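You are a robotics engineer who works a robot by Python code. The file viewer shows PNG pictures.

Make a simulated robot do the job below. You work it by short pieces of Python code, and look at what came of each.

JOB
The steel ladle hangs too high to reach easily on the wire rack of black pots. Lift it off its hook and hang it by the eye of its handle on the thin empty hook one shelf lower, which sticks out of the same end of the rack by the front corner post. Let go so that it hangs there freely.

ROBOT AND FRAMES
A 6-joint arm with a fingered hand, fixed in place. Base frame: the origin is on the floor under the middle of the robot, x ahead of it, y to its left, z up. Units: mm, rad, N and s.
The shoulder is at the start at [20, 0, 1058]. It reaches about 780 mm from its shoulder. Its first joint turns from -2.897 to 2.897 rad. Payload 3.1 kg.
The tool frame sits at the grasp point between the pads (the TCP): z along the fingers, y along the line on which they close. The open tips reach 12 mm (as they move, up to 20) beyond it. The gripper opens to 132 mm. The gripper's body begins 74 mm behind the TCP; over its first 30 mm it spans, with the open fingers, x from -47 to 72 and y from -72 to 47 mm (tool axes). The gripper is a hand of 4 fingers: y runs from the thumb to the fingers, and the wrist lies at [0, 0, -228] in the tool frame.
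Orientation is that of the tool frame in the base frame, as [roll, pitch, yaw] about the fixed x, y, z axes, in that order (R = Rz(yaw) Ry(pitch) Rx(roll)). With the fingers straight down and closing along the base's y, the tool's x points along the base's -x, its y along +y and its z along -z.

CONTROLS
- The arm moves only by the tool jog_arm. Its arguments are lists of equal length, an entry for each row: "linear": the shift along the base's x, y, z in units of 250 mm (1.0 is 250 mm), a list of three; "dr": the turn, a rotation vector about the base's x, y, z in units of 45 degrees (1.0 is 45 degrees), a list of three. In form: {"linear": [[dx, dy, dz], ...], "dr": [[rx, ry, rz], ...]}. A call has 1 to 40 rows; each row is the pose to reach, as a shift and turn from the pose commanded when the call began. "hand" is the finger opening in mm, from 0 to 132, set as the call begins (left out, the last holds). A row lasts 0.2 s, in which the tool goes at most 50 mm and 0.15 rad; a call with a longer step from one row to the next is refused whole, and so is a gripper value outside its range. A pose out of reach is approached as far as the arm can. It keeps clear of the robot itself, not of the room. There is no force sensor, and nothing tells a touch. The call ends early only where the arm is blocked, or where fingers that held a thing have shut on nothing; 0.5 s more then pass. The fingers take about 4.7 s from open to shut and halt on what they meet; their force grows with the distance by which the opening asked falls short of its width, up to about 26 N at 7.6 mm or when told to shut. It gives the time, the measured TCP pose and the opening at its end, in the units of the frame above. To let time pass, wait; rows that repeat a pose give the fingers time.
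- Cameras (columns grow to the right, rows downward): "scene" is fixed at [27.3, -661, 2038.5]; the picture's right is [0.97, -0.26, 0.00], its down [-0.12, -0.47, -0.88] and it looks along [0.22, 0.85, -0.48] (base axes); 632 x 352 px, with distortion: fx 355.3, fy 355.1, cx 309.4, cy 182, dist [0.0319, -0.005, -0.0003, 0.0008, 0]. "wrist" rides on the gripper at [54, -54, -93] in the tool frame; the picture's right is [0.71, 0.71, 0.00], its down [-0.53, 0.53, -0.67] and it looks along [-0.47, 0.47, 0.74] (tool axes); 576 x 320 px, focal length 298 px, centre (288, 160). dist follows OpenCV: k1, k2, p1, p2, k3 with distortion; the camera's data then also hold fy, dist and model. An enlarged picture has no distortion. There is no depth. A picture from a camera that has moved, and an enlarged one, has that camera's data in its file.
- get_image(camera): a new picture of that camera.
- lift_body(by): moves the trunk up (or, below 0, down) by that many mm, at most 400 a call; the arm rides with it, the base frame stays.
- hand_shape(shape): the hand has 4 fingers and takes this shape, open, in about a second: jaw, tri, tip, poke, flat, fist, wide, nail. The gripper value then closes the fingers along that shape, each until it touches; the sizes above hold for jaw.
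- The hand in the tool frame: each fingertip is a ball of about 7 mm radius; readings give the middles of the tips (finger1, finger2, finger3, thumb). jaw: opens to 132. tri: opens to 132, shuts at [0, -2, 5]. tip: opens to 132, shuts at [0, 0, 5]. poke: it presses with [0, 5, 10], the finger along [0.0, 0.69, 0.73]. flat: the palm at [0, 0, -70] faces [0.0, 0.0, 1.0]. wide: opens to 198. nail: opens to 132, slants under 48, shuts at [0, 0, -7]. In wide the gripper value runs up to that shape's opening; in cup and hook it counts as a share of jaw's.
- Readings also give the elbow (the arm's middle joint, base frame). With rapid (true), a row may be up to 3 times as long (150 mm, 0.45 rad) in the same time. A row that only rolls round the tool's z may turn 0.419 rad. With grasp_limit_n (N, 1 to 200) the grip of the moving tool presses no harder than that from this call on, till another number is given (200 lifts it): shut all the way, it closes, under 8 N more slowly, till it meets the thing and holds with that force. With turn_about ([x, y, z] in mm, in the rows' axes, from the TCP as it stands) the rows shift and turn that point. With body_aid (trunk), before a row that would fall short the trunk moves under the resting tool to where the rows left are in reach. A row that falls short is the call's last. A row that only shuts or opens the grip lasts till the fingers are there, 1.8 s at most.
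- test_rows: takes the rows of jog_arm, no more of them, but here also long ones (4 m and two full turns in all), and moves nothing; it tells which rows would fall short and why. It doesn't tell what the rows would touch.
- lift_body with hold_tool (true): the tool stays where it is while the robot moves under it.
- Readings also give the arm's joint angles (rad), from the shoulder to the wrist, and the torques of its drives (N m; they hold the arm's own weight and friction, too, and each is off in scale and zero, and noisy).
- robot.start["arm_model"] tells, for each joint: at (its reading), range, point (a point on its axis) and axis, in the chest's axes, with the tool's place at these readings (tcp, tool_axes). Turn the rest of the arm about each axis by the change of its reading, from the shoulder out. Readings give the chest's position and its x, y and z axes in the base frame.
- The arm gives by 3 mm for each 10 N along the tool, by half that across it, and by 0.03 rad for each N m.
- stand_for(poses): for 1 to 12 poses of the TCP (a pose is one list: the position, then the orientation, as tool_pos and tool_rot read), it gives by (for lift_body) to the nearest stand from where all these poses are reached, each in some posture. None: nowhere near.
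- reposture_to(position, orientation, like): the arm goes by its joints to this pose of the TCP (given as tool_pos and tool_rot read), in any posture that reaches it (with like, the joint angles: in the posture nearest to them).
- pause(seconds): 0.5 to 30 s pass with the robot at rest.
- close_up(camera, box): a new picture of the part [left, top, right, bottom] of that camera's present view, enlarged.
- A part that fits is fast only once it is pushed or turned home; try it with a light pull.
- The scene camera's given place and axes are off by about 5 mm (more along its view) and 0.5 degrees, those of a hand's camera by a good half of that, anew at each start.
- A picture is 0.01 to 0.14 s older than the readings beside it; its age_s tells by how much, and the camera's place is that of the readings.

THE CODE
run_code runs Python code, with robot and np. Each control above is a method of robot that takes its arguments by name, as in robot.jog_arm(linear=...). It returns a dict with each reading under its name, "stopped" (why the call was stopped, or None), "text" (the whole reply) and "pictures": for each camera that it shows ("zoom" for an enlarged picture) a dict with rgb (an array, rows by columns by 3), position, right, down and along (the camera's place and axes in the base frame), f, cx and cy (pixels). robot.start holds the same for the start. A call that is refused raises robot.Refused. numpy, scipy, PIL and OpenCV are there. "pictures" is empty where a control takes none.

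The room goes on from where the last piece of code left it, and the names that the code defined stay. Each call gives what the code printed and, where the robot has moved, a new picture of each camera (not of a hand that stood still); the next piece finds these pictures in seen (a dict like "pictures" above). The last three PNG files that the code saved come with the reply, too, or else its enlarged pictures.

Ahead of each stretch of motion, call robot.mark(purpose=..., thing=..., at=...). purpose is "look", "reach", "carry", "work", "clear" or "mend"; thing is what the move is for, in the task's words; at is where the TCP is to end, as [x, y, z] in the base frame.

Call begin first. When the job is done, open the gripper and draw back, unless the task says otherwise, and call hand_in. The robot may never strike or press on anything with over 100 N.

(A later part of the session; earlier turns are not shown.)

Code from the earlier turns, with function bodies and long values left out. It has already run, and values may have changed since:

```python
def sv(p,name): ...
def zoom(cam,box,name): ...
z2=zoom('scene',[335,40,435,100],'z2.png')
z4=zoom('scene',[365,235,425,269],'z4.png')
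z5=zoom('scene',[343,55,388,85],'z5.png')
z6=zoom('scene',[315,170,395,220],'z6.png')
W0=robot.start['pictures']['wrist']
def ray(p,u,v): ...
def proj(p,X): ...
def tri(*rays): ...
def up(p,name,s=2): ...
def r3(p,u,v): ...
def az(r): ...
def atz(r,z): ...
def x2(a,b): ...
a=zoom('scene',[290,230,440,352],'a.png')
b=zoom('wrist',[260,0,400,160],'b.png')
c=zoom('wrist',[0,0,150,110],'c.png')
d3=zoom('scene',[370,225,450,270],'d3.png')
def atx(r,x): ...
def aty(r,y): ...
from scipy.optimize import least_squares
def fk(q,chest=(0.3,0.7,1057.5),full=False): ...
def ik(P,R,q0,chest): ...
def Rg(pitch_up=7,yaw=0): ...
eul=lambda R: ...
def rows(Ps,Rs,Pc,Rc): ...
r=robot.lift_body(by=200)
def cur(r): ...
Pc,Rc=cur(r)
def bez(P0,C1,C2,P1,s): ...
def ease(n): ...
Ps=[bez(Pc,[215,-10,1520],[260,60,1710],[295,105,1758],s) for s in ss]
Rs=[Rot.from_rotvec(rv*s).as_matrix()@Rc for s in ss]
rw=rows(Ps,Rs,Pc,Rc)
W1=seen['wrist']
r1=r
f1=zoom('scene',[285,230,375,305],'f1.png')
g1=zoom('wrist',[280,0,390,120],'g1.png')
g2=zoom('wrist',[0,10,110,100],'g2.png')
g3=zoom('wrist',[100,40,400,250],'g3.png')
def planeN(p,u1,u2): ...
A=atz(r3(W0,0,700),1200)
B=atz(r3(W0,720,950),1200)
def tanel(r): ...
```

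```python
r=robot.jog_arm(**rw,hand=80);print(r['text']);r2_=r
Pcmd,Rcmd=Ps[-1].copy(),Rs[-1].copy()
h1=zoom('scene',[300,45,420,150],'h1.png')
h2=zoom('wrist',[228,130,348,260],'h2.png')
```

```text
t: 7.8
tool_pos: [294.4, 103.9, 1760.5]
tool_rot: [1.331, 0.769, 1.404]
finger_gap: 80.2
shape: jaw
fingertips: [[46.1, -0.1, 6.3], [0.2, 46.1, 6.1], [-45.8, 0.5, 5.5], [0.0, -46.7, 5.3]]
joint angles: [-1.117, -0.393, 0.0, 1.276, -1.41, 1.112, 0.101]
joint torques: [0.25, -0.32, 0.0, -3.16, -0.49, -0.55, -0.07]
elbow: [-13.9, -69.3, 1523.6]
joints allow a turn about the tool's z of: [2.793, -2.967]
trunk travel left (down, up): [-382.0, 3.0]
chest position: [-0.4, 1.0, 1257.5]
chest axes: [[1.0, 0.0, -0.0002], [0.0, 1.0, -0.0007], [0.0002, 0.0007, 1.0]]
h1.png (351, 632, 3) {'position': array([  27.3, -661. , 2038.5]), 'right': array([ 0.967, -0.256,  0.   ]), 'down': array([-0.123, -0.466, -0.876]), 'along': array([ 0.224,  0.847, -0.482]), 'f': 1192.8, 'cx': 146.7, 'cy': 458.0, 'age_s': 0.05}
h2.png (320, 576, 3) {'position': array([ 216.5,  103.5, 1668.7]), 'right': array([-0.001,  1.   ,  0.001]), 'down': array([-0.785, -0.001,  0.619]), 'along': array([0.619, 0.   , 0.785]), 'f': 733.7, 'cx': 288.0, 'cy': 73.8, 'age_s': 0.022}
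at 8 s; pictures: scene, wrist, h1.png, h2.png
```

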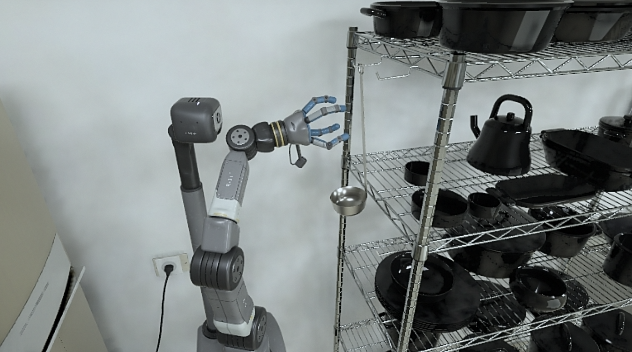

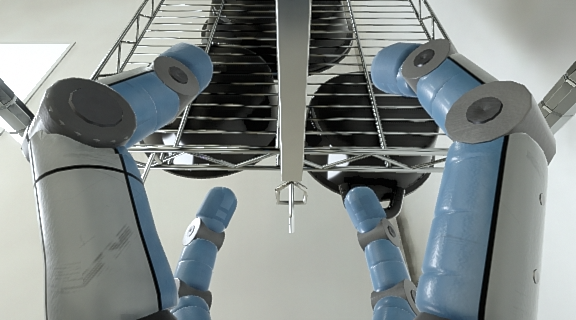

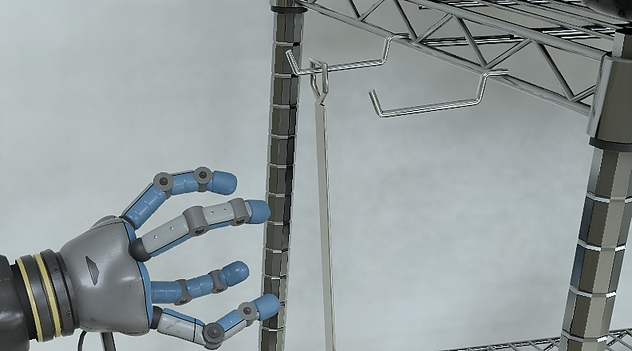

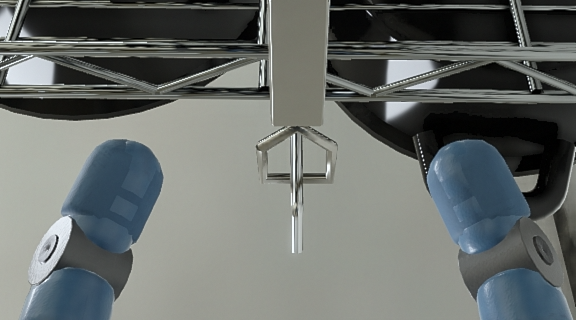

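```python
W2=seen['wrist'];Pm,Rm=cur(r)
h3=zoom('scene',[318,92,372,150],'h3.png')
h4=zoom('wrist',[262,176,322,238],'h4.png')
h5=zoom('wrist',[150,0,440,160],'h5.png')
for t in r['fingertips']:
    X=Pm+Rm@np.array(t);print(X,proj(h3,X),proj(h2,X),proj(h5,X))
print('eyetop',tri(ray(h2,297,177),ray(z5,262,97)))
print('eyebot',tri(ray(h2,297,127),ray(z5,264,246)))
print('tip',tri(ray(h2,297,250),ray(z5,156,63)))
print('bend',tri(ray(h2,297,208),ray(z5,189,138)))
print('root',tri(ray(h2,297,92),ray(z2,333,92)))
```

```text
h3.png (351, 632, 3) {'position': array([  27.3, -661. , 2038.5]), 'right': array([ 0.967, -0.256,  0.   ]), 'down': array([-0.123, -0.466, -0.876]), 'along': array([ 0.224,  0.847, -0.482]), 'f': 2154.9, 'cx': 100.4, 'cy': 544.8, 'age_s': 0.05}
h4.png (320, 576, 3) {'position': array([ 216.5,  103.5, 1668.7]), 'right': array([-0.001,  1.   ,  0.001]), 'down': array([-0.785, -0.001,  0.619]), 'along': array([0.619, 0.   , 0.785]), 'f': 1538.4, 'cx': 267.4, 'cy': -82.6, 'age_s': 0.022}
h5.png (320, 576, 3) {'position': array([ 216.5,  103.5, 1668.7]), 'right': array([-0.001,  1.   ,  0.001]), 'down': array([-0.785, -0.001,  0.619]), 'along': array([0.619, 0.   , 0.785]), 'f': 592.0, 'cx': 274.1, 'cy': 317.8, 'age_s': 0.022}
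[ 306.12   136.508 1729.447] [259.873 216.997] [ 522.24  -159.179] [463.101 129.816]
[ 294.808  136.578 1793.582] [238.451  65.739] [453.645 153.077] [407.754 381.766]
[ 294.294   71.806 1793.638] [291.314 114.169] [129.039 155.884] [145.839 384.031]
[ 305.322   70.958 1728.806] [311.933 275.972] [  53.944 -159.179] [ 85.248 129.817]
eyetop (array([ 346.754,  105.81 , 1888.481]), [1.9, 1.9])
eyebot (array([ 348.987,  105.476, 1860.839]), [2.1, 2.1])
tip (array([ 323.964,  105.435, 1895.919]), [2.6, 2.6])
bend (array([ 331.808,  105.455, 1881.863]), [2.3, 2.3])
root (array([ 403.441,  103.548, 1906.009]), [8.1, 8.1])
at 8 s; pictures: h3.png, h4.png, h5.png
```

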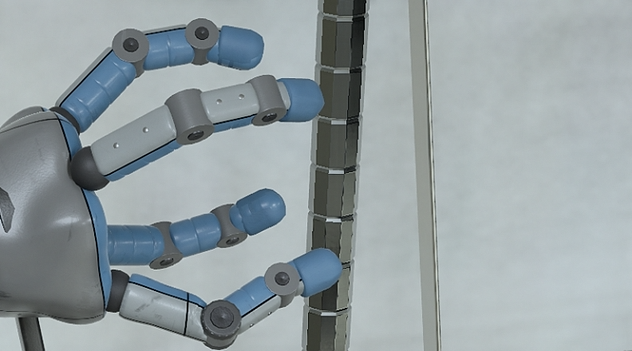

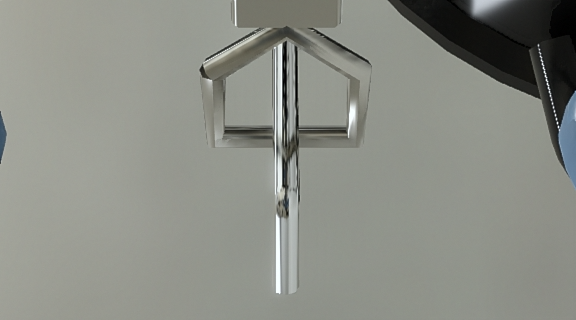

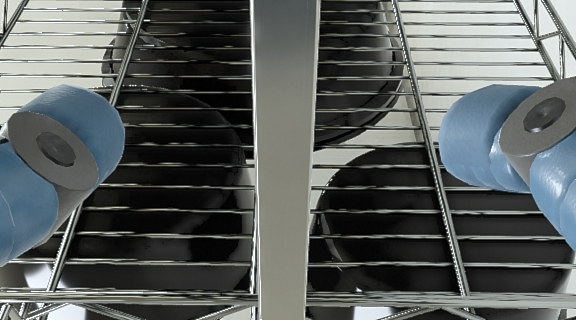

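```python
def rayS(p,u,v,du=0.0058,dv=-0.0050): return ray(p,u-du*p['f'],v-dv*p['f'])
ET,e=tri(ray(h4,287,137),rayS(z5,262,97));print('eyetop',ET,e)
EB,e=tri(ray(h4,287,27),rayS(z5,264,246));print('eyebot',EB,e)
HT,e=tri(ray(h4,287,284),rayS(z5,156,63));print('tip',HT,e)
HB,e=tri(ray(h4,287,203),rayS(z5,189,138));print('bend',HB,e)
print('back',aty(rayS(z5,487,101),105.8),'root',aty(rayS(z2,333,92),105.8))
for uv in [(417.5,0),(424.5,175),(431.5,350)]: print(aty(rayS(h3,*uv),105.8))
print(aty(rayS(z6,393,160),105.8))
for p,v in [(h5,10),(h5,150),(h5,280),(h4,10)]:
    print(v,np.asarray(p['rgb'])[v,225:350].mean(1).round().astype(int))
```

```text
eyetop [ 342.973  106.18  1884.384] [1.1, 1.1]
eyebot [ 345.324  105.93  1856.456] [1.1, 1.1]
tip [ 320.992  106.061 1891.581] [1.2, 1.2]
bend [ 328.077  105.837 1877.748] [1.5, 1.5]
back [ 390.618  105.8   1880.858] root [ 407.61   105.8   1896.981]
[ 351.074  105.8   1819.554]
[ 359.241  105.8   1748.558]
[ 368.15   105.8   1671.099]
[ 383.533  105.8   1541.784]
10 [ 38  45  52  57  60  60  60  61  58  57  55  54  53  54  51  48  46  45
  49  47  48  47  47  39  60 177 247 255 168  95  82  86  86  85  83  85
  83  82  84  83  84  85  84  83  83  83  84  84  84  84  84  84  83  83
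  84  84  85  85  86  85  84  85  86  84  84  85  85  84  85  86  85  86
  86  86  86  83  85  85  85  86  86  85  85  84  84  84  86  83  84  80
  86 158 183 169 202  74  21  28  31  32  35  37  39  40  39  39  39  37
  35  31  27  24  21  18  19  22  27  34  38  45  48  52  58  59  58]
150 [ 10   9  10  10  10  10  11  10  13  20  21  21  22  14  16  21  18  18
  30  13  10  19  20  19  20  24  25  17  62 190 225 244 166 124 127 128
 128 128 129 130 129 129 127 128 127 128 126 128 128 128 128 127 127 127
 128 128 128 128 127 127 126 128 127 128 126 128 127 127 128 127 126 127
 126 127 126 127 127 127 127 127 126 127 128 126 125 162 181 191  66   1
  48  57  76 111 155 185 200 195 186 185 180 180 180 182 180 180 178 178
 178 179 179 180 181 179 180 180 181 180 180 179 180 181 182 181 180]
280 [ 46  47  46  47  47  47  48  47  48  47  45  43  43  43  28   4   4   6
   8   8   9  11  12  10  35 103 169 241 255  96  40 146 149 194 171 226
 139 133 136 135 136 136 135 136 135 134 135 135 135 134 134 136 135 135
 135 135 135 135 134 134 134 136 134 136 134 134 135 135 137 136 136 135
 135 135 135 136 135 135 135 149 161 189  66   0   8   9  10  11  11  10
   9  10   9  10   9  10  10  10   9   9   8  10   9   9   9  10  10  10
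  10   9   9  10   9  12  17  24  26  28  28  31  31  30  31  31  30]
10 [154 155 154 153 154 150 120 142 125 153 246 150 110 112 113 114 112 114
 113 113 113 112 113 113 112 113 113 112 113 113 113 112 112 113 113 113
 112 114 113 115 113 112 112 113 112 112 113 113 113 114 113 112 113 113
 112 112 112 113 112 113 113 113 114 113 113 113 112 114 112 113 114 112
 113 112 112 112 114 113 112 112 113 114 113 114 113 114 113 113 113 114
 113 113 114 113 112 114 114 113 113 114 113 112 113 113 113 114 113 114
 113 113 114 109 119 134 131 119 153 163 150 148 149 148 147 148 148]
at 8 s; pictures: none, as the robot has not moved
```

```python
def shift(ds,**k):
    return robot.jog_arm(linear=[list(np.array(d,float)/250) for d in ds],dr=[[0,0,0]]*len(ds),**k)
G=np.array([354,105.3,1770.])
robot.mark(purpose='reach',thing='steel ladle',at=list(G))
D=G-Pm
r=shift([D*s for s in ease(6)],hand=50);print(r['text']);Pm,Rm=cur(r)
i1=zoom('scene',[335,95,389,145],'i1.png')
i2=zoom('wrist',[150,0,440,160],'i2.png')
```

```text
t: 9.6
tool_pos: [355.8, 103.5, 1767.4]
tool_rot: [1.32, 0.771, 1.398]
finger_gap: 49.1
shape: jaw
fingertips: [[32.0, -0.2, 4.9], [0.3, 31.1, 4.5], [-31.0, 0.6, 4.7], [-0.3, -31.3, 5.4]]
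joint angles: [-0.744, -0.255, 0.0, 1.14, -1.119, 0.831, 0.0]
joint torques: [-0.48, -2.59, -0.01, -2.92, -0.49, -0.49, 0.01]
elbow: [-6.2, -22.5, 1531.8]
joints allow a turn about the tool's z of: [2.967, -2.967]
trunk travel left (down, up): [-382.0, 3.0]
chest position: [-0.3, 1.1, 1257.5]
chest axes: [[1.0, 0.0, -0.0003], [0.0, 1.0, -0.0008], [0.0003, 0.0008, 1.0]]
i1.png (351, 632, 3) {'position': array([  27.3, -661. , 2038.5]), 'right': array([ 0.967, -0.256,  0.   ]), 'down': array([-0.123, -0.466, -0.876]), 'along': array([ 0.224,  0.847, -0.482]), 'f': 2495.7, 'cx': -52.5, 'cy': 610.1, 'age_s': 0.033}
i2.png (320, 576, 3) {'position': array([ 277.6,  102.9, 1676.6]), 'right': array([-0.002,  1.   , -0.002]), 'down': array([-0.79 , -0.   ,  0.613]), 'along': array([0.613, 0.003, 0.79 ]), 'f': 592.0, 'cx': 274.1, 'cy': 317.8, 'age_s': 0.039}
at 10 s; pictures: scene, wrist, i1.png, i2.png
```

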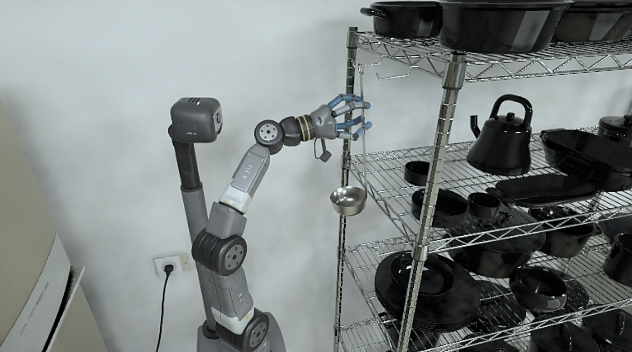

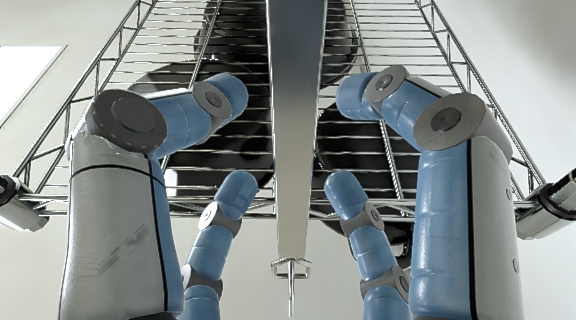

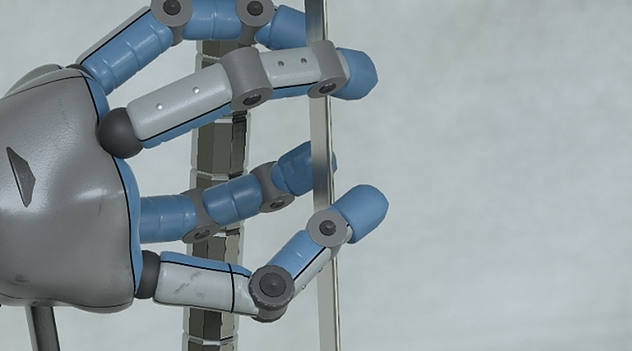

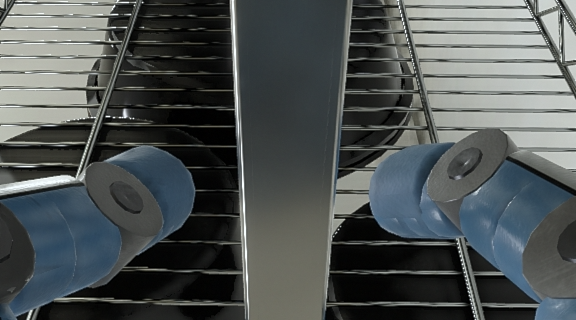

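```python
W3=seen['wrist']
i3=zoom('wrist',[252,245,332,320],'i3.png')
for p,v in [(i2,10),(i2,150),(i2,280)]:
    print(v,[(u,int(np.asarray(p['rgb'])[v,u].mean())) for u in list(range(226,252))+list(range(324,358))])
for t in r['fingertips']:
    X=Pm+Rm@np.array(t);print(X,proj(i1,X),proj(i2,X))
```

```text
i3.png (320, 576, 3) {'position': array([ 277.6,  102.9, 1676.6]), 'right': array([-0.002,  1.   , -0.002]), 'down': array([-0.79 , -0.   ,  0.613]), 'along': array([0.613, 0.003, 0.79 ]), 'f': 1271.7, 'cx': 270.9, 'cy': -362.7, 'age_s': 0.039}
10 [(226, 20), (227, 24), (228, 20), (229, 50), (230, 144), (231, 155), (232, 227), (233, 249), (234, 170), (235, 121), (236, 78), (237, 65), (238, 64), (239, 64), (240, 62), (241, 61), (242, 59), (243, 59), (244, 59), (245, 58), (246, 58), (247, 58), (248, 59), (249, 57), (250, 57), (251, 59), (324, 57), (325, 57), (326, 56), (327, 56), (328, 57), (329, 56), (330, 57), (331, 56), (332, 56), (333, 56), (334, 57), (335, 56), (336, 57), (337, 56), (338, 55), (339, 55), (340, 56), (341, 56), (342, 57), (343, 57), (344, 57), (345, 68), (346, 94), (347, 117), (348, 128), (349, 122), (350, 137), (351, 145), (352, 49), (353, 23), (354, 30), (355, 32), (356, 32), (357, 32)]
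150 [(226, 1), (227, 0), (228, 0), (229, 1), (230, 0), (231, 0), (232, 0), (233, 1), (234, 1), (235, 0), (236, 27), (237, 93), (238, 97), (239, 140), (240, 101), (241, 248), (242, 132), (243, 55), (244, 56), (245, 59), (246, 59), (247, 59), (248, 58), (249, 59), (250, 59), (251, 63), (324, 63), (325, 71), (326, 59), (327, 58), (328, 58), (329, 59), (330, 58), (331, 59), (332, 56), (333, 67), (334, 123), (335, 140), (336, 100), (337, 70), (338, 85), (339, 58), (340, 37), (341, 38), (342, 39), (343, 45), (344, 45), (345, 43), (346, 43), (347, 42), (348, 41), (349, 40), (350, 41), (351, 37), (352, 37), (353, 37), (354, 41), (355, 40), (356, 40), (357, 42)]
280 [(226, 3), (227, 2), (228, 4), (229, 3), (230, 5), (231, 4), (232, 4), (233, 3), (234, 5), (235, 27), (236, 32), (237, 36), (238, 42), (239, 48), (240, 52), (241, 51), (242, 66), (243, 156), (244, 149), (245, 117), (246, 229), (247, 250), (248, 117), (249, 102), (250, 108), (251, 107), (324, 111), (325, 140), (326, 128), (327, 162), (328, 62), (329, 22), (330, 29), (331, 31), (332, 14), (333, 9), (334, 11), (335, 9), (336, 7), (337, 5), (338, 5), (339, 5), (340, 5), (341, 5), (342, 4), (343, 3), (344, 3), (345, 4), (346, 3), (347, 4), (348, 3), (349, 3), (350, 2), (351, 3), (352, 4), (353, 4), (354, 5), (355, 4), (356, 4), (357, 3)]
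[ 364.594  125.986 1745.834] [300.305 181.775] [398.884 173.712]
[ 356.271  125.738 1789.599] [286.642  62.272] [370.766 348.321]
[ 356.525   82.04  1790.256] [336.642  97.335] [183.07  349.121]
[ 365.096   81.159 1746.824] [351.608 221.256] [154.406 176.197]
at 10 s; pictures: i3.png
```

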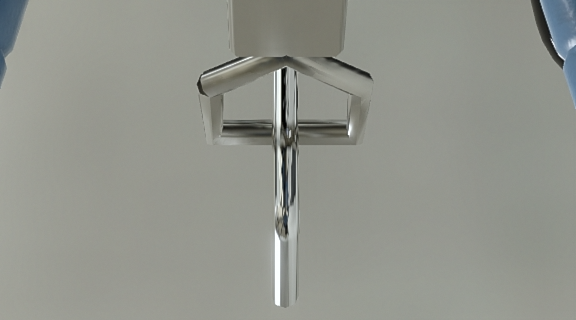

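```python
print(tri(ray(h4,287,137),ray(i3,286,133)),tri(ray(h4,287,27),ray(i3,286,56)),tri(ray(h4,287,290),ray(i3,286,303)))
obs=[(h5,10,249.5,319.7),(h5,150,253.3,312.8),(h5,280,257,304.8),(h4,10,231,341.5),(i2,10,229.3,351.7),(i2,150,236.3,339),(i2,280,242.4,327.8),(i3,10,228,347)]
def f(x):
    x0,sl,y0,w=x;out=[]
    for p,v,u0,u1 in obs:
        ys=[]
        for u in(u0,u1):
            o,d=ray(p,u,v);t=(x0-sl*(o[2]-1770)-o[0])/(d[0]+sl*d[2]);ys.append((o+t*d)[1])
        out+=[ys[1]-ys[0]-w,0.1*((ys[0]+ys[1])/2-y0)]
    return out
s=least_squares(f,[355,.12,105,16]);print(s.x,s.fun)
```

```text
(array([ 336.456,  106.111, 1875.222]), [0.4, 0.4]) (array([ 338.789,  105.858, 1848.655]), [0.4, 0.4]) (array([ 314.462,  105.981, 1882.089]), [0.4, 0.4])
[348.821   0.103 105.64   15.662] [ 0.084  0.034  0.198  0.034 -0.219  0.011 -0.054  0.055 -0.068 -0.043
 -0.081 -0.042  0.085 -0.04   0.054 -0.009]
at 10 s; pictures: none, as the robot has not moved
```

```python
D=np.array([-4,1.5,0.])
robot.mark(purpose='reach',thing='steel ladle',at=list(Pm+D))
r=shift([D,D],hand=0,grasp_limit_n=14);print(r['text']);Pm,Rm=cur(r)
j1=zoom('scene',[335,95,389,145],'j1.png')
j2=zoom('scene',[343,55,388,85],'j2.png')
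j3=zoom('wrist',[252,245,332,320],'j3.png')
```

```text
t: 10.5
tool_pos: [352.0, 106.5, 1769.1]
tool_rot: [1.32, 0.771, 1.398]
finger_gap: 27.2
shape: jaw
fingertips: [[20.0, 0.4, 6.4], [0.5, 21.6, 5.1], [-21.2, -0.1, 5.3], [-0.1, -21.3, 4.7]]
joint angles: [-0.773, -0.26, 0.0, 1.143, -1.145, 0.852, 0.01]
joint torques: [0.04, -1.88, 0.0, -3.2, -0.42, -0.55, -0.03]
elbow: [-6.9, -25.8, 1530.6]
joints allow a turn about the tool's z of: [2.967, -2.967]
trunk travel left (down, up): [-382.0, 3.0]
chest position: [-0.2, 1.1, 1257.5]
chest axes: [[1.0, 0.0, -0.0004], [0.0, 1.0, -0.0008], [0.0004, 0.0008, 1.0]]
j1.png (351, 632, 3) {'position': array([  27.3, -661. , 2038.5]), 'right': array([ 0.967, -0.256,  0.   ]), 'down': array([-0.123, -0.466, -0.876]), 'along': array([ 0.224,  0.847, -0.482]), 'f': 2495.7, 'cx': -52.5, 'cy': 610.1, 'age_s': 0.033}
j2.png (351, 632, 3) {'position': array([  27.3, -661. , 2038.5]), 'right': array([ 0.967, -0.256,  0.   ]), 'down': array([-0.123, -0.466, -0.876]), 'along': array([ 0.224,  0.847, -0.482]), 'f': 4173.3, 'cx': -339.9, 'cy': 1485.6, 'age_s': 0.033}
j3.png (320, 576, 3) {'position': array([ 274.1,  105.2, 1677. ]), 'right': array([-0.001,  1.   , -0.002]), 'down': array([-0.789,  0.   ,  0.614]), 'along': array([0.614, 0.003, 0.789]), 'f': 1271.7, 'cx': 270.9, 'cy': -362.7, 'age_s': 0.039}
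at 10 s; pictures: scene, wrist, j1.png, j2.png, j3.png
```

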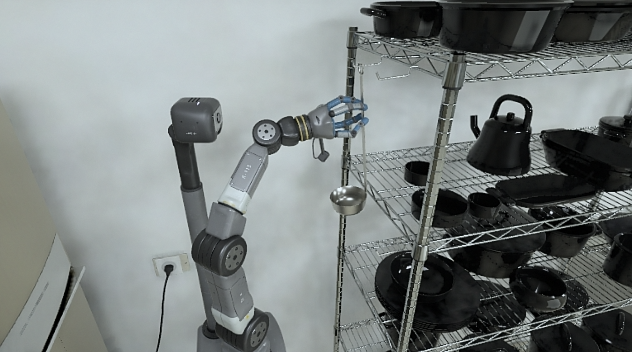

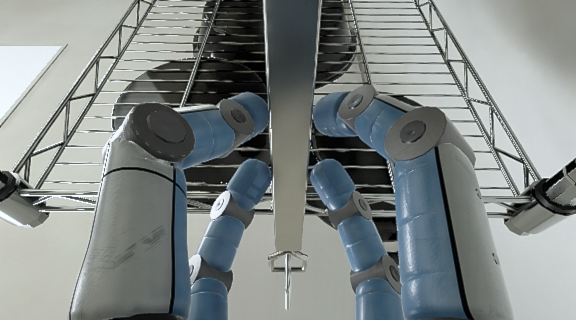

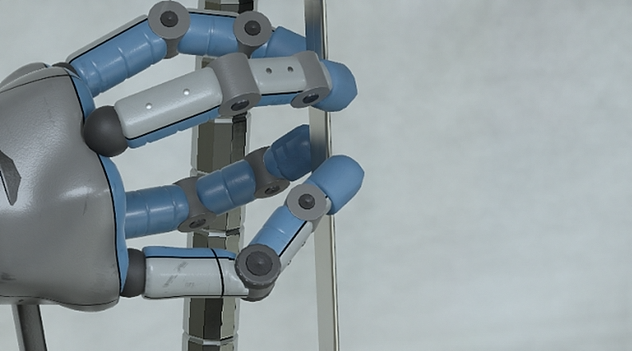

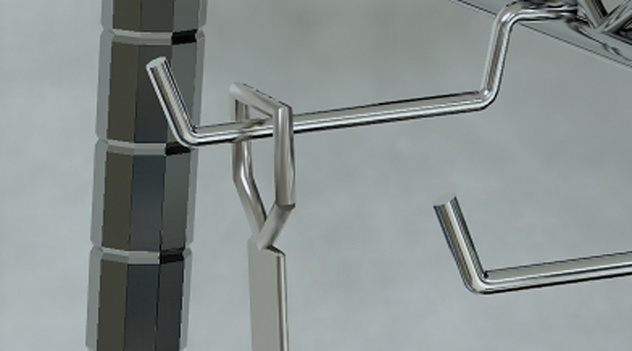

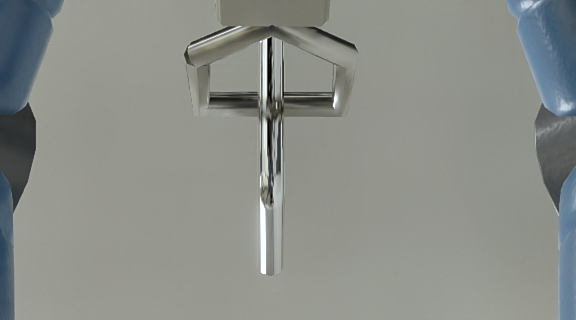

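```python
Pg,Rgr=Pm.copy(),Rm.copy()
robot.mark(purpose='carry',thing='steel ladle',at=list(Pm+[-7,0,7]))
r=shift([[0,0,0],[0,0,3],[-3,0,6],[-7,0,7.5]]);print(r['text']);Pm,Rm=cur(r)
k1=zoom('scene',[335,95,389,145],'k1.png')
k2=zoom('scene',[343,55,388,85],'k2.png')
k3=zoom('wrist',[252,225,332,320],'k3.png')
```

```text
t: 11.7
tool_pos: [343.3, 107.1, 1778.6]
tool_rot: [1.322, 0.771, 1.398]
finger_gap: 22.4
shape: jaw
fingertips: [[15.7, 0.8, 5.3], [-0.2, 15.4, 4.0], [-16.4, 0.1, 5.5], [0.3, -17.1, 4.9]]
joint angles: [-0.812, -0.248, 0.0, 1.086, -1.145, 0.897, -0.026]
joint torques: [-0.02, -2.85, 0.05, -3.24, -0.69, -0.84, 0.03]
elbow: [-4.0, -27.8, 1529.3]
joints allow a turn about the tool's z of: [2.967, -2.967]
trunk travel left (down, up): [-382.0, 3.0]
chest position: [-0.3, 1.2, 1257.5]
chest axes: [[1.0, 0.0, -0.0003], [0.0, 1.0, -0.0009], [0.0003, 0.0009, 1.0]]
k1.png (351, 632, 3) {'position': array([  27.3, -661. , 2038.5]), 'right': array([ 0.967, -0.256,  0.   ]), 'down': array([-0.123, -0.466, -0.876]), 'along': array([ 0.224,  0.847, -0.482]), 'f': 2495.7, 'cx': -52.5, 'cy': 610.1, 'age_s': 0.05}
k2.png (351, 632, 3) {'position': array([  27.3, -661. , 2038.5]), 'right': array([ 0.967, -0.256,  0.   ]), 'down': array([-0.123, -0.466, -0.876]), 'along': array([ 0.224,  0.847, -0.482]), 'f': 4173.3, 'cx': -339.9, 'cy': 1485.6, 'age_s': 0.05}
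k3.png (320, 576, 3) {'position': array([ 265.7,  106.6, 1684.4]), 'right': array([-0.003,  1.   , -0.001]), 'down': array([-0.789, -0.002,  0.615]), 'along': array([0.615, 0.003, 0.789]), 'f': 1004.0, 'cx': 274.5, 'cy': -218.9, 'age_s': 0.022}
at 12 s; pictures: scene, wrist, k1.png, k2.png, k3.png
```

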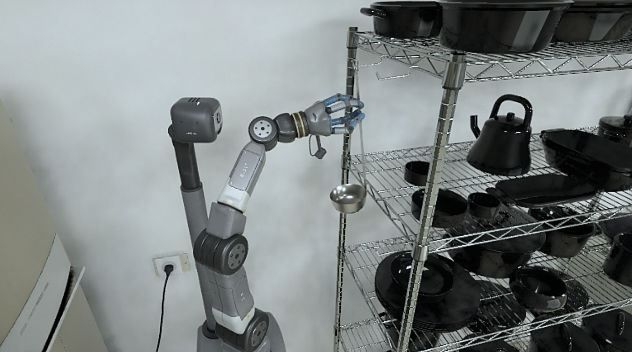

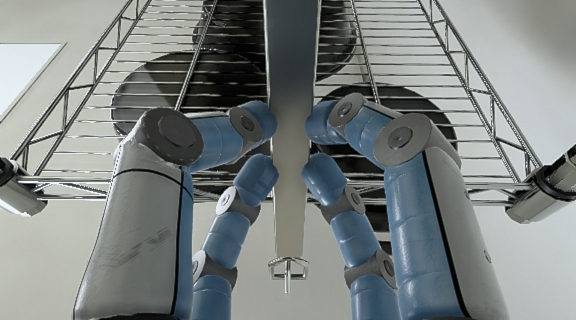

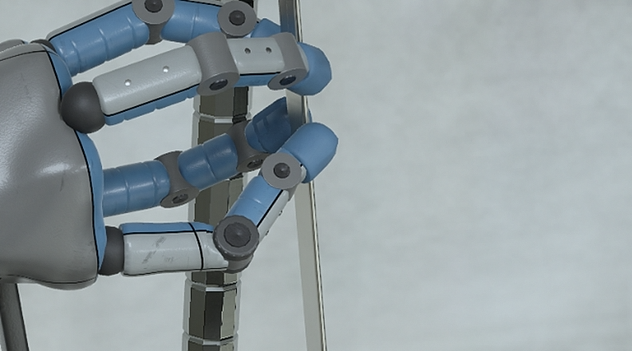

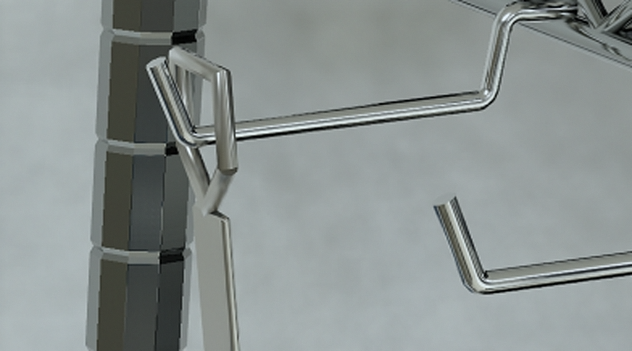

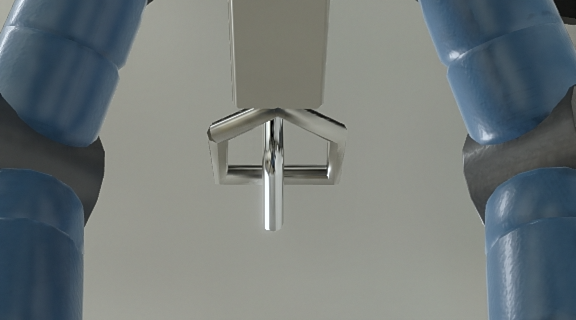

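```python
print(aty(rayS(k2,200,60),106.5),aty(rayS(k2,210,211),106.5))
ds=[[-2.5,0,2],[-5.5,0,4.5],[-9,0,7],[-15,0,9],[-24,0,10],[-34,0,9],[-40,0,7]]
print(robot.test_rows(linear=[list(np.array(d)/250) for d in ds],dr=[[0,0,0]]*len(ds))['text'])
robot.mark(purpose='carry',thing='steel ladle',at=list(Pm+ds[-1]))
r=shift(ds);print(r['text']);Pm,Rm=cur(r)
l1=zoom('scene',[320,90,374,140],'l1.png')
l2=zoom('scene',[330,55,375,85],'l2.png')
l3=zoom('wrist',[252,205,332,300],'l3.png')
```

```text
[ 331.138  106.5   1891.105] [ 334.973  106.5   1862.925]
every row is in reach
fingertips at the last pose, as now bent (base frame): [[311.0, 118.0, 1774.0], [306.0, 118.0, 1796.0], [307.0, 95.0, 1797.0], [311.0, 95.0, 1773.0]]
t: 13.6
tool_pos: [304.3, 106.8, 1784.0]
tool_rot: [1.32, 0.771, 1.396]
finger_gap: 22.4
shape: jaw
fingertips: [[15.7, 0.8, 5.3], [-0.2, 15.4, 4.0], [-16.4, 0.1, 5.5], [0.3, -17.1, 4.9]]
joint angles: [-1.054, -0.297, 0.0, 1.086, -1.321, 1.08, -0.012]
joint torques: [0.29, -1.21, -0.04, -3.39, -0.6, -0.86, -0.02]
elbow: [-5.1, -42.4, 1531.8]
joints allow a turn about the tool's z of: [2.967, -2.967]
trunk travel left (down, up): [-382.0, 3.0]
chest position: [-0.3, 1.1, 1257.5]
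chest axes: [[1.0, 0.0, -0.0004], [0.0, 1.0, -0.0008], [0.0004, 0.0008, 1.0]]
l1.png (351, 632, 3) {'position': array([  27.3, -661. , 2038.5]), 'right': array([ 0.967, -0.256,  0.   ]), 'down': array([-0.123, -0.466, -0.876]), 'along': array([ 0.224,  0.847, -0.482]), 'f': 2499.8, 'cx': 52.0, 'cy': 645.9, 'age_s': 0.033}
l2.png (351, 632, 3) {'position': array([  27.3, -661. , 2038.5]), 'right': array([ 0.967, -0.256,  0.   ]), 'down': array([-0.123, -0.466, -0.876]), 'along': array([ 0.224,  0.847, -0.482]), 'f': 4184.8, 'cx': -189.5, 'cy': 1489.7, 'age_s': 0.033}
l3.png (320, 576, 3) {'position': array([ 227.5,  106.7, 1691.8]), 'right': array([-0.003,  1.   , -0.002]), 'down': array([-0.79 , -0.001,  0.613]), 'along': array([0.613, 0.004, 0.79 ]), 'f': 1004.0, 'cx': 274.5, 'cy': -151.6, 'age_s': 0.039}
at 14 s; pictures: scene, wrist, l1.png, l2.png, l3.png
```

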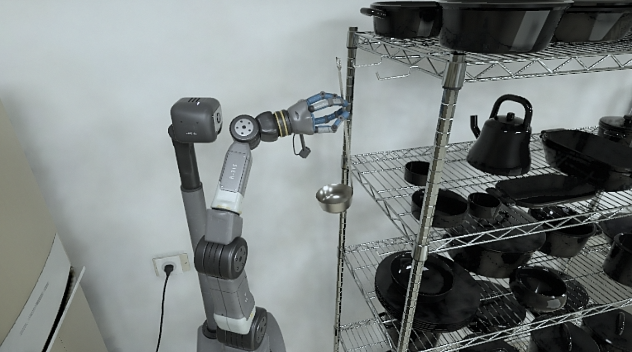

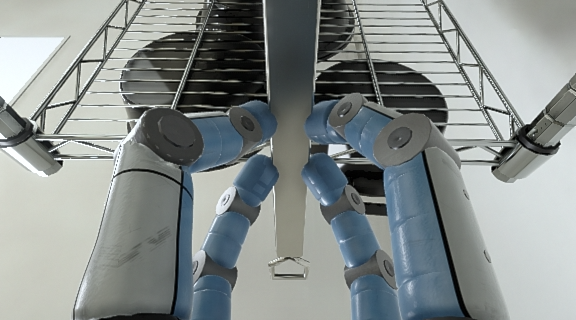

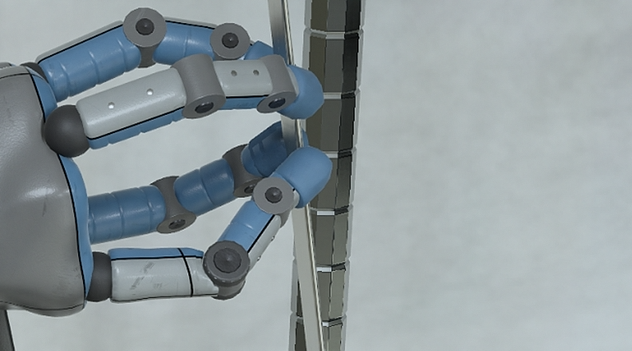

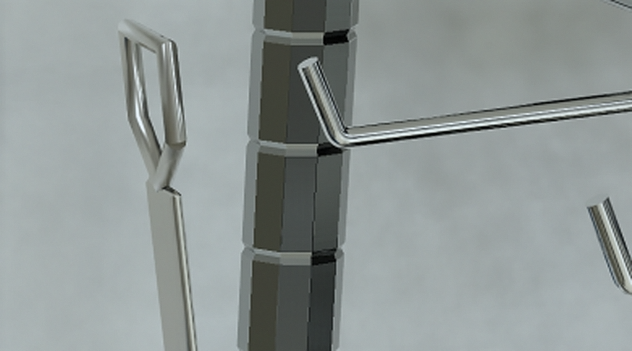

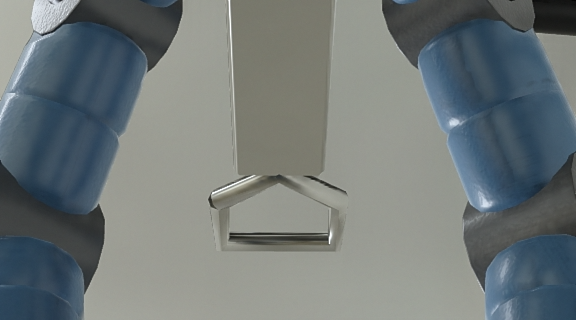

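```python
ETn=aty(rayS(l2,146,33),107);print(ETn,ETn-Pm,aty(rayS(l2,161,186),107))
eye_off=ETn-Pm
LT=atx(rayS(z4,124,161),324);print('lower tip',LT,[aty(rayS(z4,*uv),LT[1]) for uv in[(152,207),(407,151),(490,80)]])
T=np.array([LT[0]-25,LT[1],LT[2]+10])-eye_off;print(T)
robot.mark(purpose='carry',thing='steel ladle',at=list(T))
r=robot.lift_body(by=-360);print(r['text']);Pm,Rm=cur(r)
ds=[bez(Pm,Pm+[15,-60,0],T+[5,70,0],T,s)-Pm for s in ease(16)]
print(robot.test_rows(linear=[list(np.array(d)/250) for d in ds],dr=[[0,0,0]]*len(ds))['text'])
```

```text
[ 290.18   107.    1897.761] [-14.12    0.2   113.761] [ 294.22   107.    1869.792]
lower tip [ 324.    -100.835 1521.022] [array([ 331.961, -100.835, 1506.487]), array([ 392.737, -100.835, 1509.123]), array([ 410.632, -100.835, 1525.288])]
[ 313.12  -101.035 1417.26 ]
t: 18.4
tool_pos: [304.9, 105.1, 1423.5]
tool_rot: [1.32, 0.771, 1.398]
finger_gap: 22.5
shape: jaw
fingertips: [[15.7, 0.8, 5.3], [0.0, 15.9, 4.4], [-16.4, 0.1, 5.5], [0.3, -17.1, 4.9]]
joint angles: [-1.051, -0.291, 0.0, 1.077, -1.316, 1.079, -0.017]
joint torques: [-0.12, -2.04, -0.06, -2.83, -0.76, -0.84, 0.04]
elbow: [-1.4, -41.9, 1168.4]
trunk travel left (down, up): [-22.0, 363.0]
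chest position: [1.4, 1.8, 897.3]
chest axes: [[1.0, 0.0, -0.0003], [0.0, 1.0, -0.0008], [0.0003, 0.0008, 1.0]]
every row is in reach
fingertips at the last pose, as now bent (base frame): [[320.0, -88.0, 1407.0], [316.0, -88.0, 1430.0], [315.0, -112.0, 1430.0], [320.0, -112.0, 1407.0]]
at 18 s; pictures: scene, wrist
```

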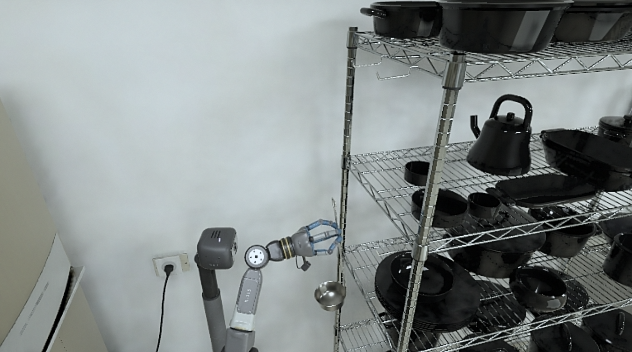

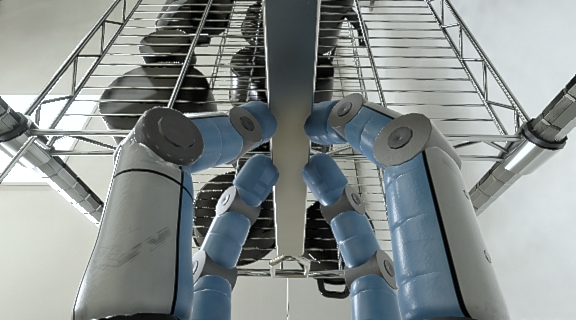

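```python
W4=seen['wrist']
m1=zoom('wrist',[0,110,90,200],'m1.png')
m2=zoom('scene',[315,190,365,222],'m2.png')
m3=zoom('scene',[300,225,480,340],'m3.png')
print(aty(rayS(m2,0,0),105))
```

```text
m1.png (320, 576, 3) {'position': array([ 227.7,  105.4, 1332.1]), 'right': array([-0.002,  1.   , -0.001]), 'down': array([-0.789, -0.001,  0.614]), 'along': array([0.614, 0.002, 0.789]), 'f': 1059.8, 'cx': 1024.0, 'cy': 177.8, 'age_s': 0.052}
m2.png (351, 632, 3) {'position': array([  27.3, -661. , 2038.5]), 'right': array([ 0.967, -0.256,  0.   ]), 'down': array([-0.123, -0.466, -0.876]), 'along': array([ 0.224,  0.847, -0.482]), 'f': 3894.3, 'cx': -18.9, 'cy': -87.6, 'age_s': 0.047}
m3.png (351, 632, 3) {'position': array([  27.3, -661. , 2038.5]), 'right': array([ 0.967, -0.256,  0.   ]), 'down': array([-0.123, -0.466, -0.876]), 'along': array([ 0.224,  0.847, -0.482]), 'f': 1089.9, 'cx': 70.8, 'cy': -131.2, 'age_s': 0.047}
[ 228.93   105.    1574.301]
at 18 s; pictures: m1.png, m2.png, m3.png
```

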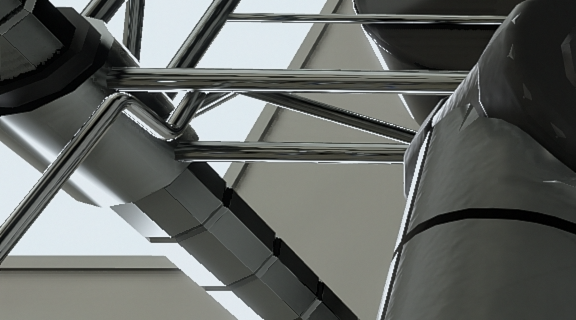

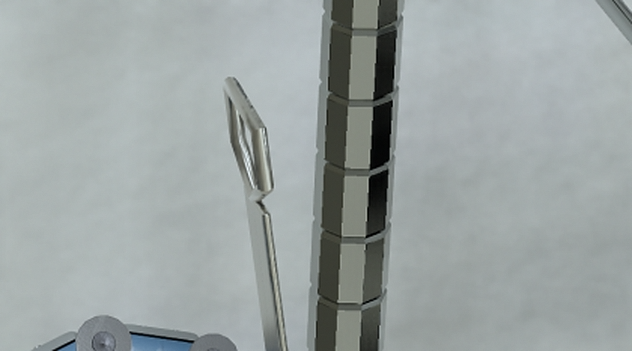

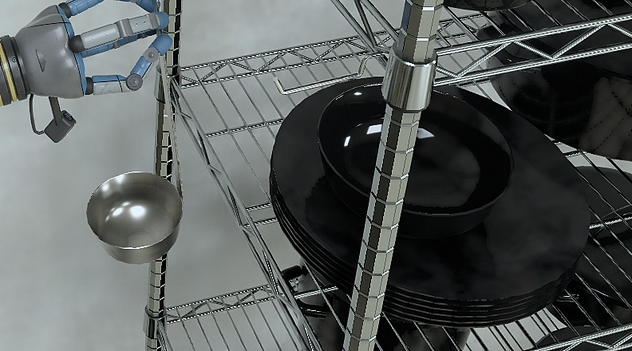

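```python
print('eye now',aty(rayS(m2,245,103),105.3),Pm+eye_off, proj(m2,Pm+eye_off))
pe=proj(m2,Pm+eye_off);du,dv=(np.array([245,103])-pe)/m2['f'];print(du,dv)
Bk,e=tri(ray(m1,121,101),rayS(z4,407,151,du,dv));print('back',Bk,e)
print('upper bend',tri(ray(m1,171,131),rayS(z4,428,90,du,dv)))
for uv in[(124,161),(152,207)]: print(aty(rayS(z4,*uv,du,dv),Bk[1]))
print('plate edge',atz(rayS(m3,271,185),1230),atz(ray(g3,215,160),1230))
```

```text
eye now [ 290.829  105.3   1535.73 ] [ 290.78   105.3   1537.261] [222.176 117.059]
0.005860854986903329 -0.003610266475295329
back [ 391.386 -101.953 1512.897] [0.9, 0.9]
upper bend (array([ 394.878, -101.157, 1527.93 ]), [0.4, 0.4])
[ 323.22  -101.953 1523.497]
[ 331.156 -101.953 1509.021]
plate edge [ 420.046   64.462 1230.   ] [ 404.44    26.941 1230.   ]
at 18 s; pictures: none, as the robot has not moved
```

```python
T=np.array([303,-102,1535.])-eye_off
robot.mark(purpose='carry',thing='steel ladle',at=list(T))
ds=[bez(Pm,Pm+[15,-60,0],T+[5,70,0],T,s)-Pm for s in ease(16)]
t=robot.test_rows(linear=[list(np.array(d)/250) for d in ds],dr=[[0,0,0]]*len(ds))['text'];print(t)
assert t.startswith('every')
r=shift(ds);print(r['text']);Pm,Rm=cur(r)
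n1=zoom('scene',[358,232,418,266],'n1.png')
n2=zoom('wrist',[252,205,332,300],'n2.png')
n3=zoom('scene',[300,225,480,350],'n3.png')
```

```text
every row is in reach
fingertips at the last pose, as now bent (base frame): [[324.0, -89.0, 1411.0], [320.0, -89.0, 1433.0], [319.0, -113.0, 1434.0], [324.0, -113.0, 1411.0]]
t: 22.3
tool_pos: [317.0, -101.8, 1422.2]
tool_rot: [1.319, 0.772, 1.392]
finger_gap: 22.7
shape: jaw
fingertips: [[15.7, 0.8, 5.3], [0.0, 15.9, 4.4], [-16.6, -0.1, 4.4], [0.1, -17.4, 4.6]]
joint angles: [0.956, -0.288, 0.0, 1.089, 1.246, 1.009, -1.552]
joint torques: [-0.49, -2.23, -0.02, -2.98, 0.54, -0.87, 0.02]
elbow: [-6.8, 37.2, 1171.9]
joints allow a turn about the tool's z of: [4.538, -1.396]
trunk travel left (down, up): [-22.0, 363.0]
chest position: [1.4, 1.7, 897.3]
chest axes: [[1.0, 0.0, -0.0003], [0.0, 1.0, -0.0007], [0.0003, 0.0007, 1.0]]
n1.png (351, 632, 3) {'position': array([  27.3, -661. , 2038.5]), 'right': array([ 0.967, -0.256,  0.   ]), 'down': array([-0.123, -0.466, -0.876]), 'along': array([ 0.224,  0.847, -0.482]), 'f': 3668.0, 'cx': -492.6, 'cy': -514.5, 'age_s': 0.03}
n2.png (320, 576, 3) {'position': array([ 239.5, -101.1, 1329.4]), 'right': array([ 0.005,  1.   , -0.004]), 'down': array([-0.789,  0.006,  0.614]), 'along': array([0.614, 0.   , 0.789]), 'f': 1004.0, 'cx': 274.5, 'cy': -151.6, 'age_s': 0.036}
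n3.png (351, 632, 3) {'position': array([  27.3, -661. , 2038.5]), 'right': array([ 0.967, -0.256,  0.   ]), 'down': array([-0.123, -0.466, -0.876]), 'along': array([ 0.224,  0.847, -0.482]), 'f': 1003.2, 'cx': 90.4, 'cy': -120.8, 'age_s': 0.03}
at 22 s; pictures: scene, wrist, n1.png, n2.png, n3.png
```

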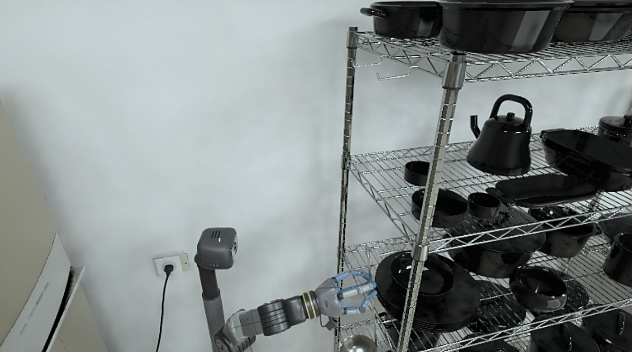

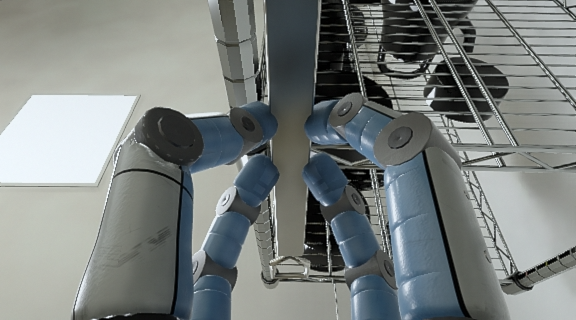

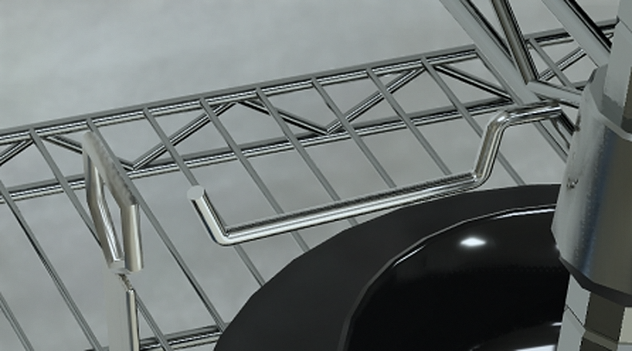

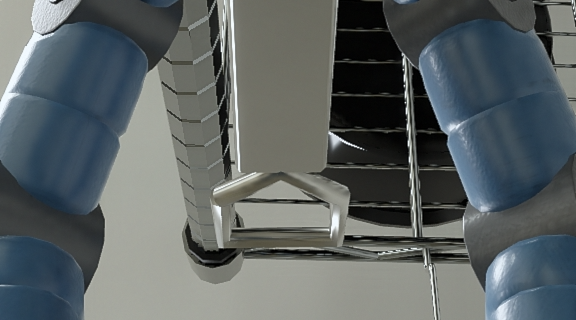

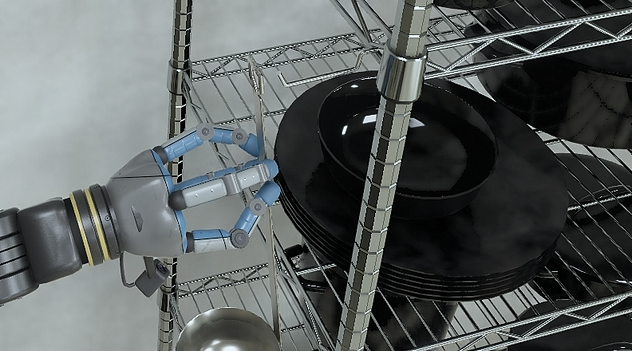

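```python
E=aty(rayS(n1,111,166,du,dv),-101);Eb=aty(rayS(n1,119,268,du,dv),-101);LT=aty(rayS(n1,196,191,du,dv),-102);LB=aty(rayS(n1,223,238,du,dv),-102)
print(E,Eb,LT,LB,Pm+eye_off)
D=np.array([LT[0]+0.5,-101.7,LT[2]+9.5])-E;print(D)
assert abs(D[2])<7 and 14<D[0]<26
robot.mark(purpose='carry',thing='steel ladle',at=list(Pm+D))
r=shift([D*s for s in ease(4)]);print(r['text']);Pm,Rm=cur(r)
o1=zoom('scene',[358,232,418,266],'o1.png')
o2=zoom('wrist',[252,205,332,300],'o2.png')
```

```text
[ 303.292 -101.    1533.915] [ 307.533 -101.    1504.892] [ 323.324 -102.    1523.65 ] [ 331.048 -102.    1508.943] [ 302.88  -101.6   1535.961]
[20.532 -0.7   -0.765]
t: 23.6
tool_pos: [336.2, -101.2, 1421.9]
tool_rot: [1.319, 0.772, 1.392]
finger_gap: 23.1
shape: jaw
fingertips: [[15.7, 0.8, 5.3], [0.4, 16.1, 4.4], [-16.6, -0.1, 4.4], [0.1, -17.4, 4.6]]
joint angles: [0.834, -0.255, 0.0, 1.068, 1.148, 0.922, -1.527]
joint torques: [0.32, -2.71, -0.09, -3.26, 0.61, -0.73, -0.01]
elbow: [-6.2, 26.9, 1169.4]
joints allow a turn about the tool's z of: [4.538, -1.396]
trunk travel left (down, up): [-22.0, 363.0]
chest position: [1.5, 1.7, 897.3]
chest axes: [[1.0, 0.0, -0.0004], [0.0, 1.0, -0.0006], [0.0004, 0.0006, 1.0]]
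o1.png (351, 632, 3) {'position': array([  27.3, -661. , 2038.5]), 'right': array([ 0.967, -0.256,  0.   ]), 'down': array([-0.123, -0.466, -0.876]), 'along': array([ 0.224,  0.847, -0.482]), 'f': 3668.0, 'cx': -492.6, 'cy': -514.5, 'age_s': 0.03}
o2.png (320, 576, 3) {'position': array([ 259.8, -101.1, 1330.1]), 'right': array([ 0.005,  1.   , -0.003]), 'down': array([-0.79 ,  0.006,  0.613]), 'along': array([ 0.613, -0.001,  0.79 ]), 'f': 1004.0, 'cx': 274.5, 'cy': -151.6, 'age_s': 0.036}
at 24 s; pictures: scene, wrist, o1.png, o2.png
```

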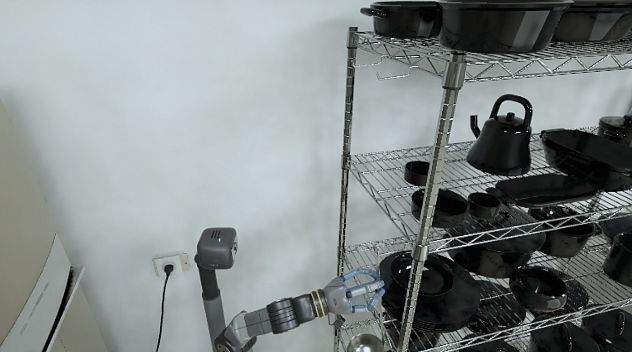

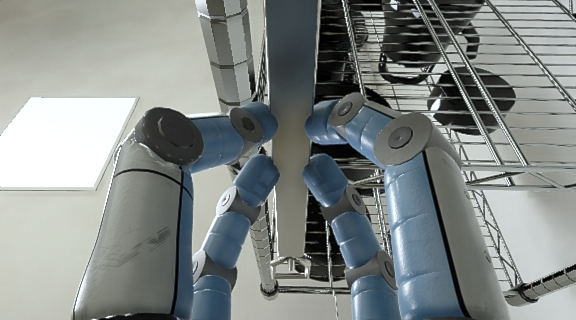

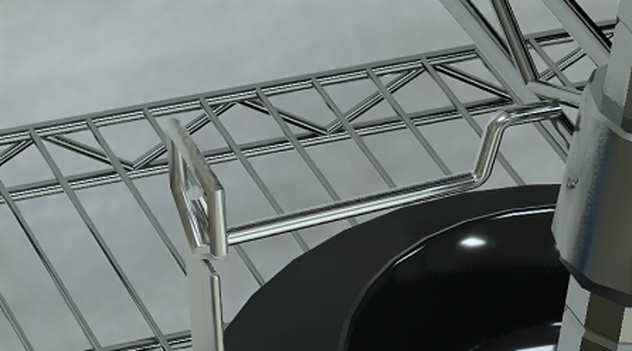

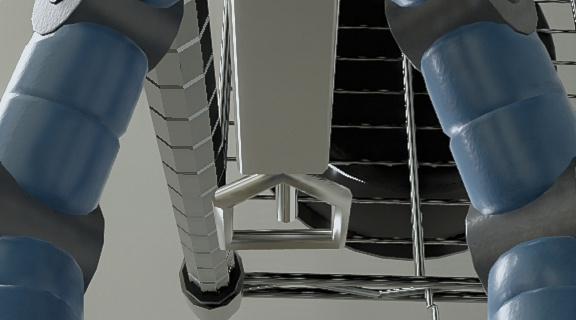

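```python
A=aty(rayS(l2,161,186),107);B=aty(rayS(l1,316,349),107);tilt=np.arctan2(B[0]-A[0],A[2]-B[2]);nat=np.arctan2(383.5-345.3,1856.5-1541.8)
print(np.degrees([tilt,nat]))
E=aty(rayS(o1,196,153,du,dv),-101.3);print(E)
dth=float(np.clip(tilt-nat,0,0.035))
ds=[[3,0,-5],[7,0,-10],[12,0,-11],[17,0,-11.5],[20,0,-13],[21,0,-15.5],[21,0,-17]]
fr=[0.1,0.25,0.45,0.65,0.85,1,1]
robot.mark(purpose='carry',thing='steel ladle',at=list(Pm+ds[-1]+np.array([-113*dth,0,0])))
r=robot.jog_arm(linear=[list(np.array(d)/250) for d in ds],dr=[[0,f_*dth/(np.pi/4),0] for f_ in fr],turn_about=[-14,0,112]);print(r['text']);Pm,Rm=cur(r)
p1=zoom('scene',[358,232,418,266],'p1.png')
p2=zoom('wrist',[252,225,332,320],'p2.png')
```

```text
[9.132 6.921]
[ 322.693 -101.3   1533.601]
t: 25.5
tool_pos: [355.3, -102.8, 1403.8]
tool_rot: [1.366, 0.773, 1.43]
finger_gap: 22.8
shape: jaw
fingertips: [[15.7, 0.8, 5.3], [-0.2, 16.0, 5.2], [-16.6, -0.1, 4.4], [0.1, -17.4, 4.6]]
joint angles: [0.759, -0.248, 0.0, 1.117, 1.096, 0.876, -1.539]
joint torques: [-0.1, -2.61, -0.02, -3.89, 0.53, -0.73, 0.02]
elbow: [-4.2, 22.9, 1172.7]
joints allow a turn about the tool's z of: [4.538, -1.396]
trunk travel left (down, up): [-22.0, 363.0]
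chest position: [1.5, 1.6, 897.3]
chest axes: [[1.0, 0.0, -0.0004], [0.0, 1.0, -0.0006], [0.0004, 0.0006, 1.0]]
p1.png (351, 632, 3) {'position': array([  27.3, -661. , 2038.5]), 'right': array([ 0.967, -0.256,  0.   ]), 'down': array([-0.123, -0.466, -0.876]), 'along': array([ 0.224,  0.847, -0.482]), 'f': 3668.0, 'cx': -492.6, 'cy': -514.5, 'age_s': 0.031}
p2.png (320, 576, 3) {'position': array([ 273.5, -101.8, 1315. ]), 'right': array([-0.003,  1.   ,  0.001]), 'down': array([-0.768, -0.003,  0.64 ]), 'along': array([0.64 , 0.001, 0.768]), 'f': 1004.0, 'cx': 274.5, 'cy': -218.9, 'age_s': 0.036}
at 25 s; pictures: scene, wrist, p1.png, p2.png
```

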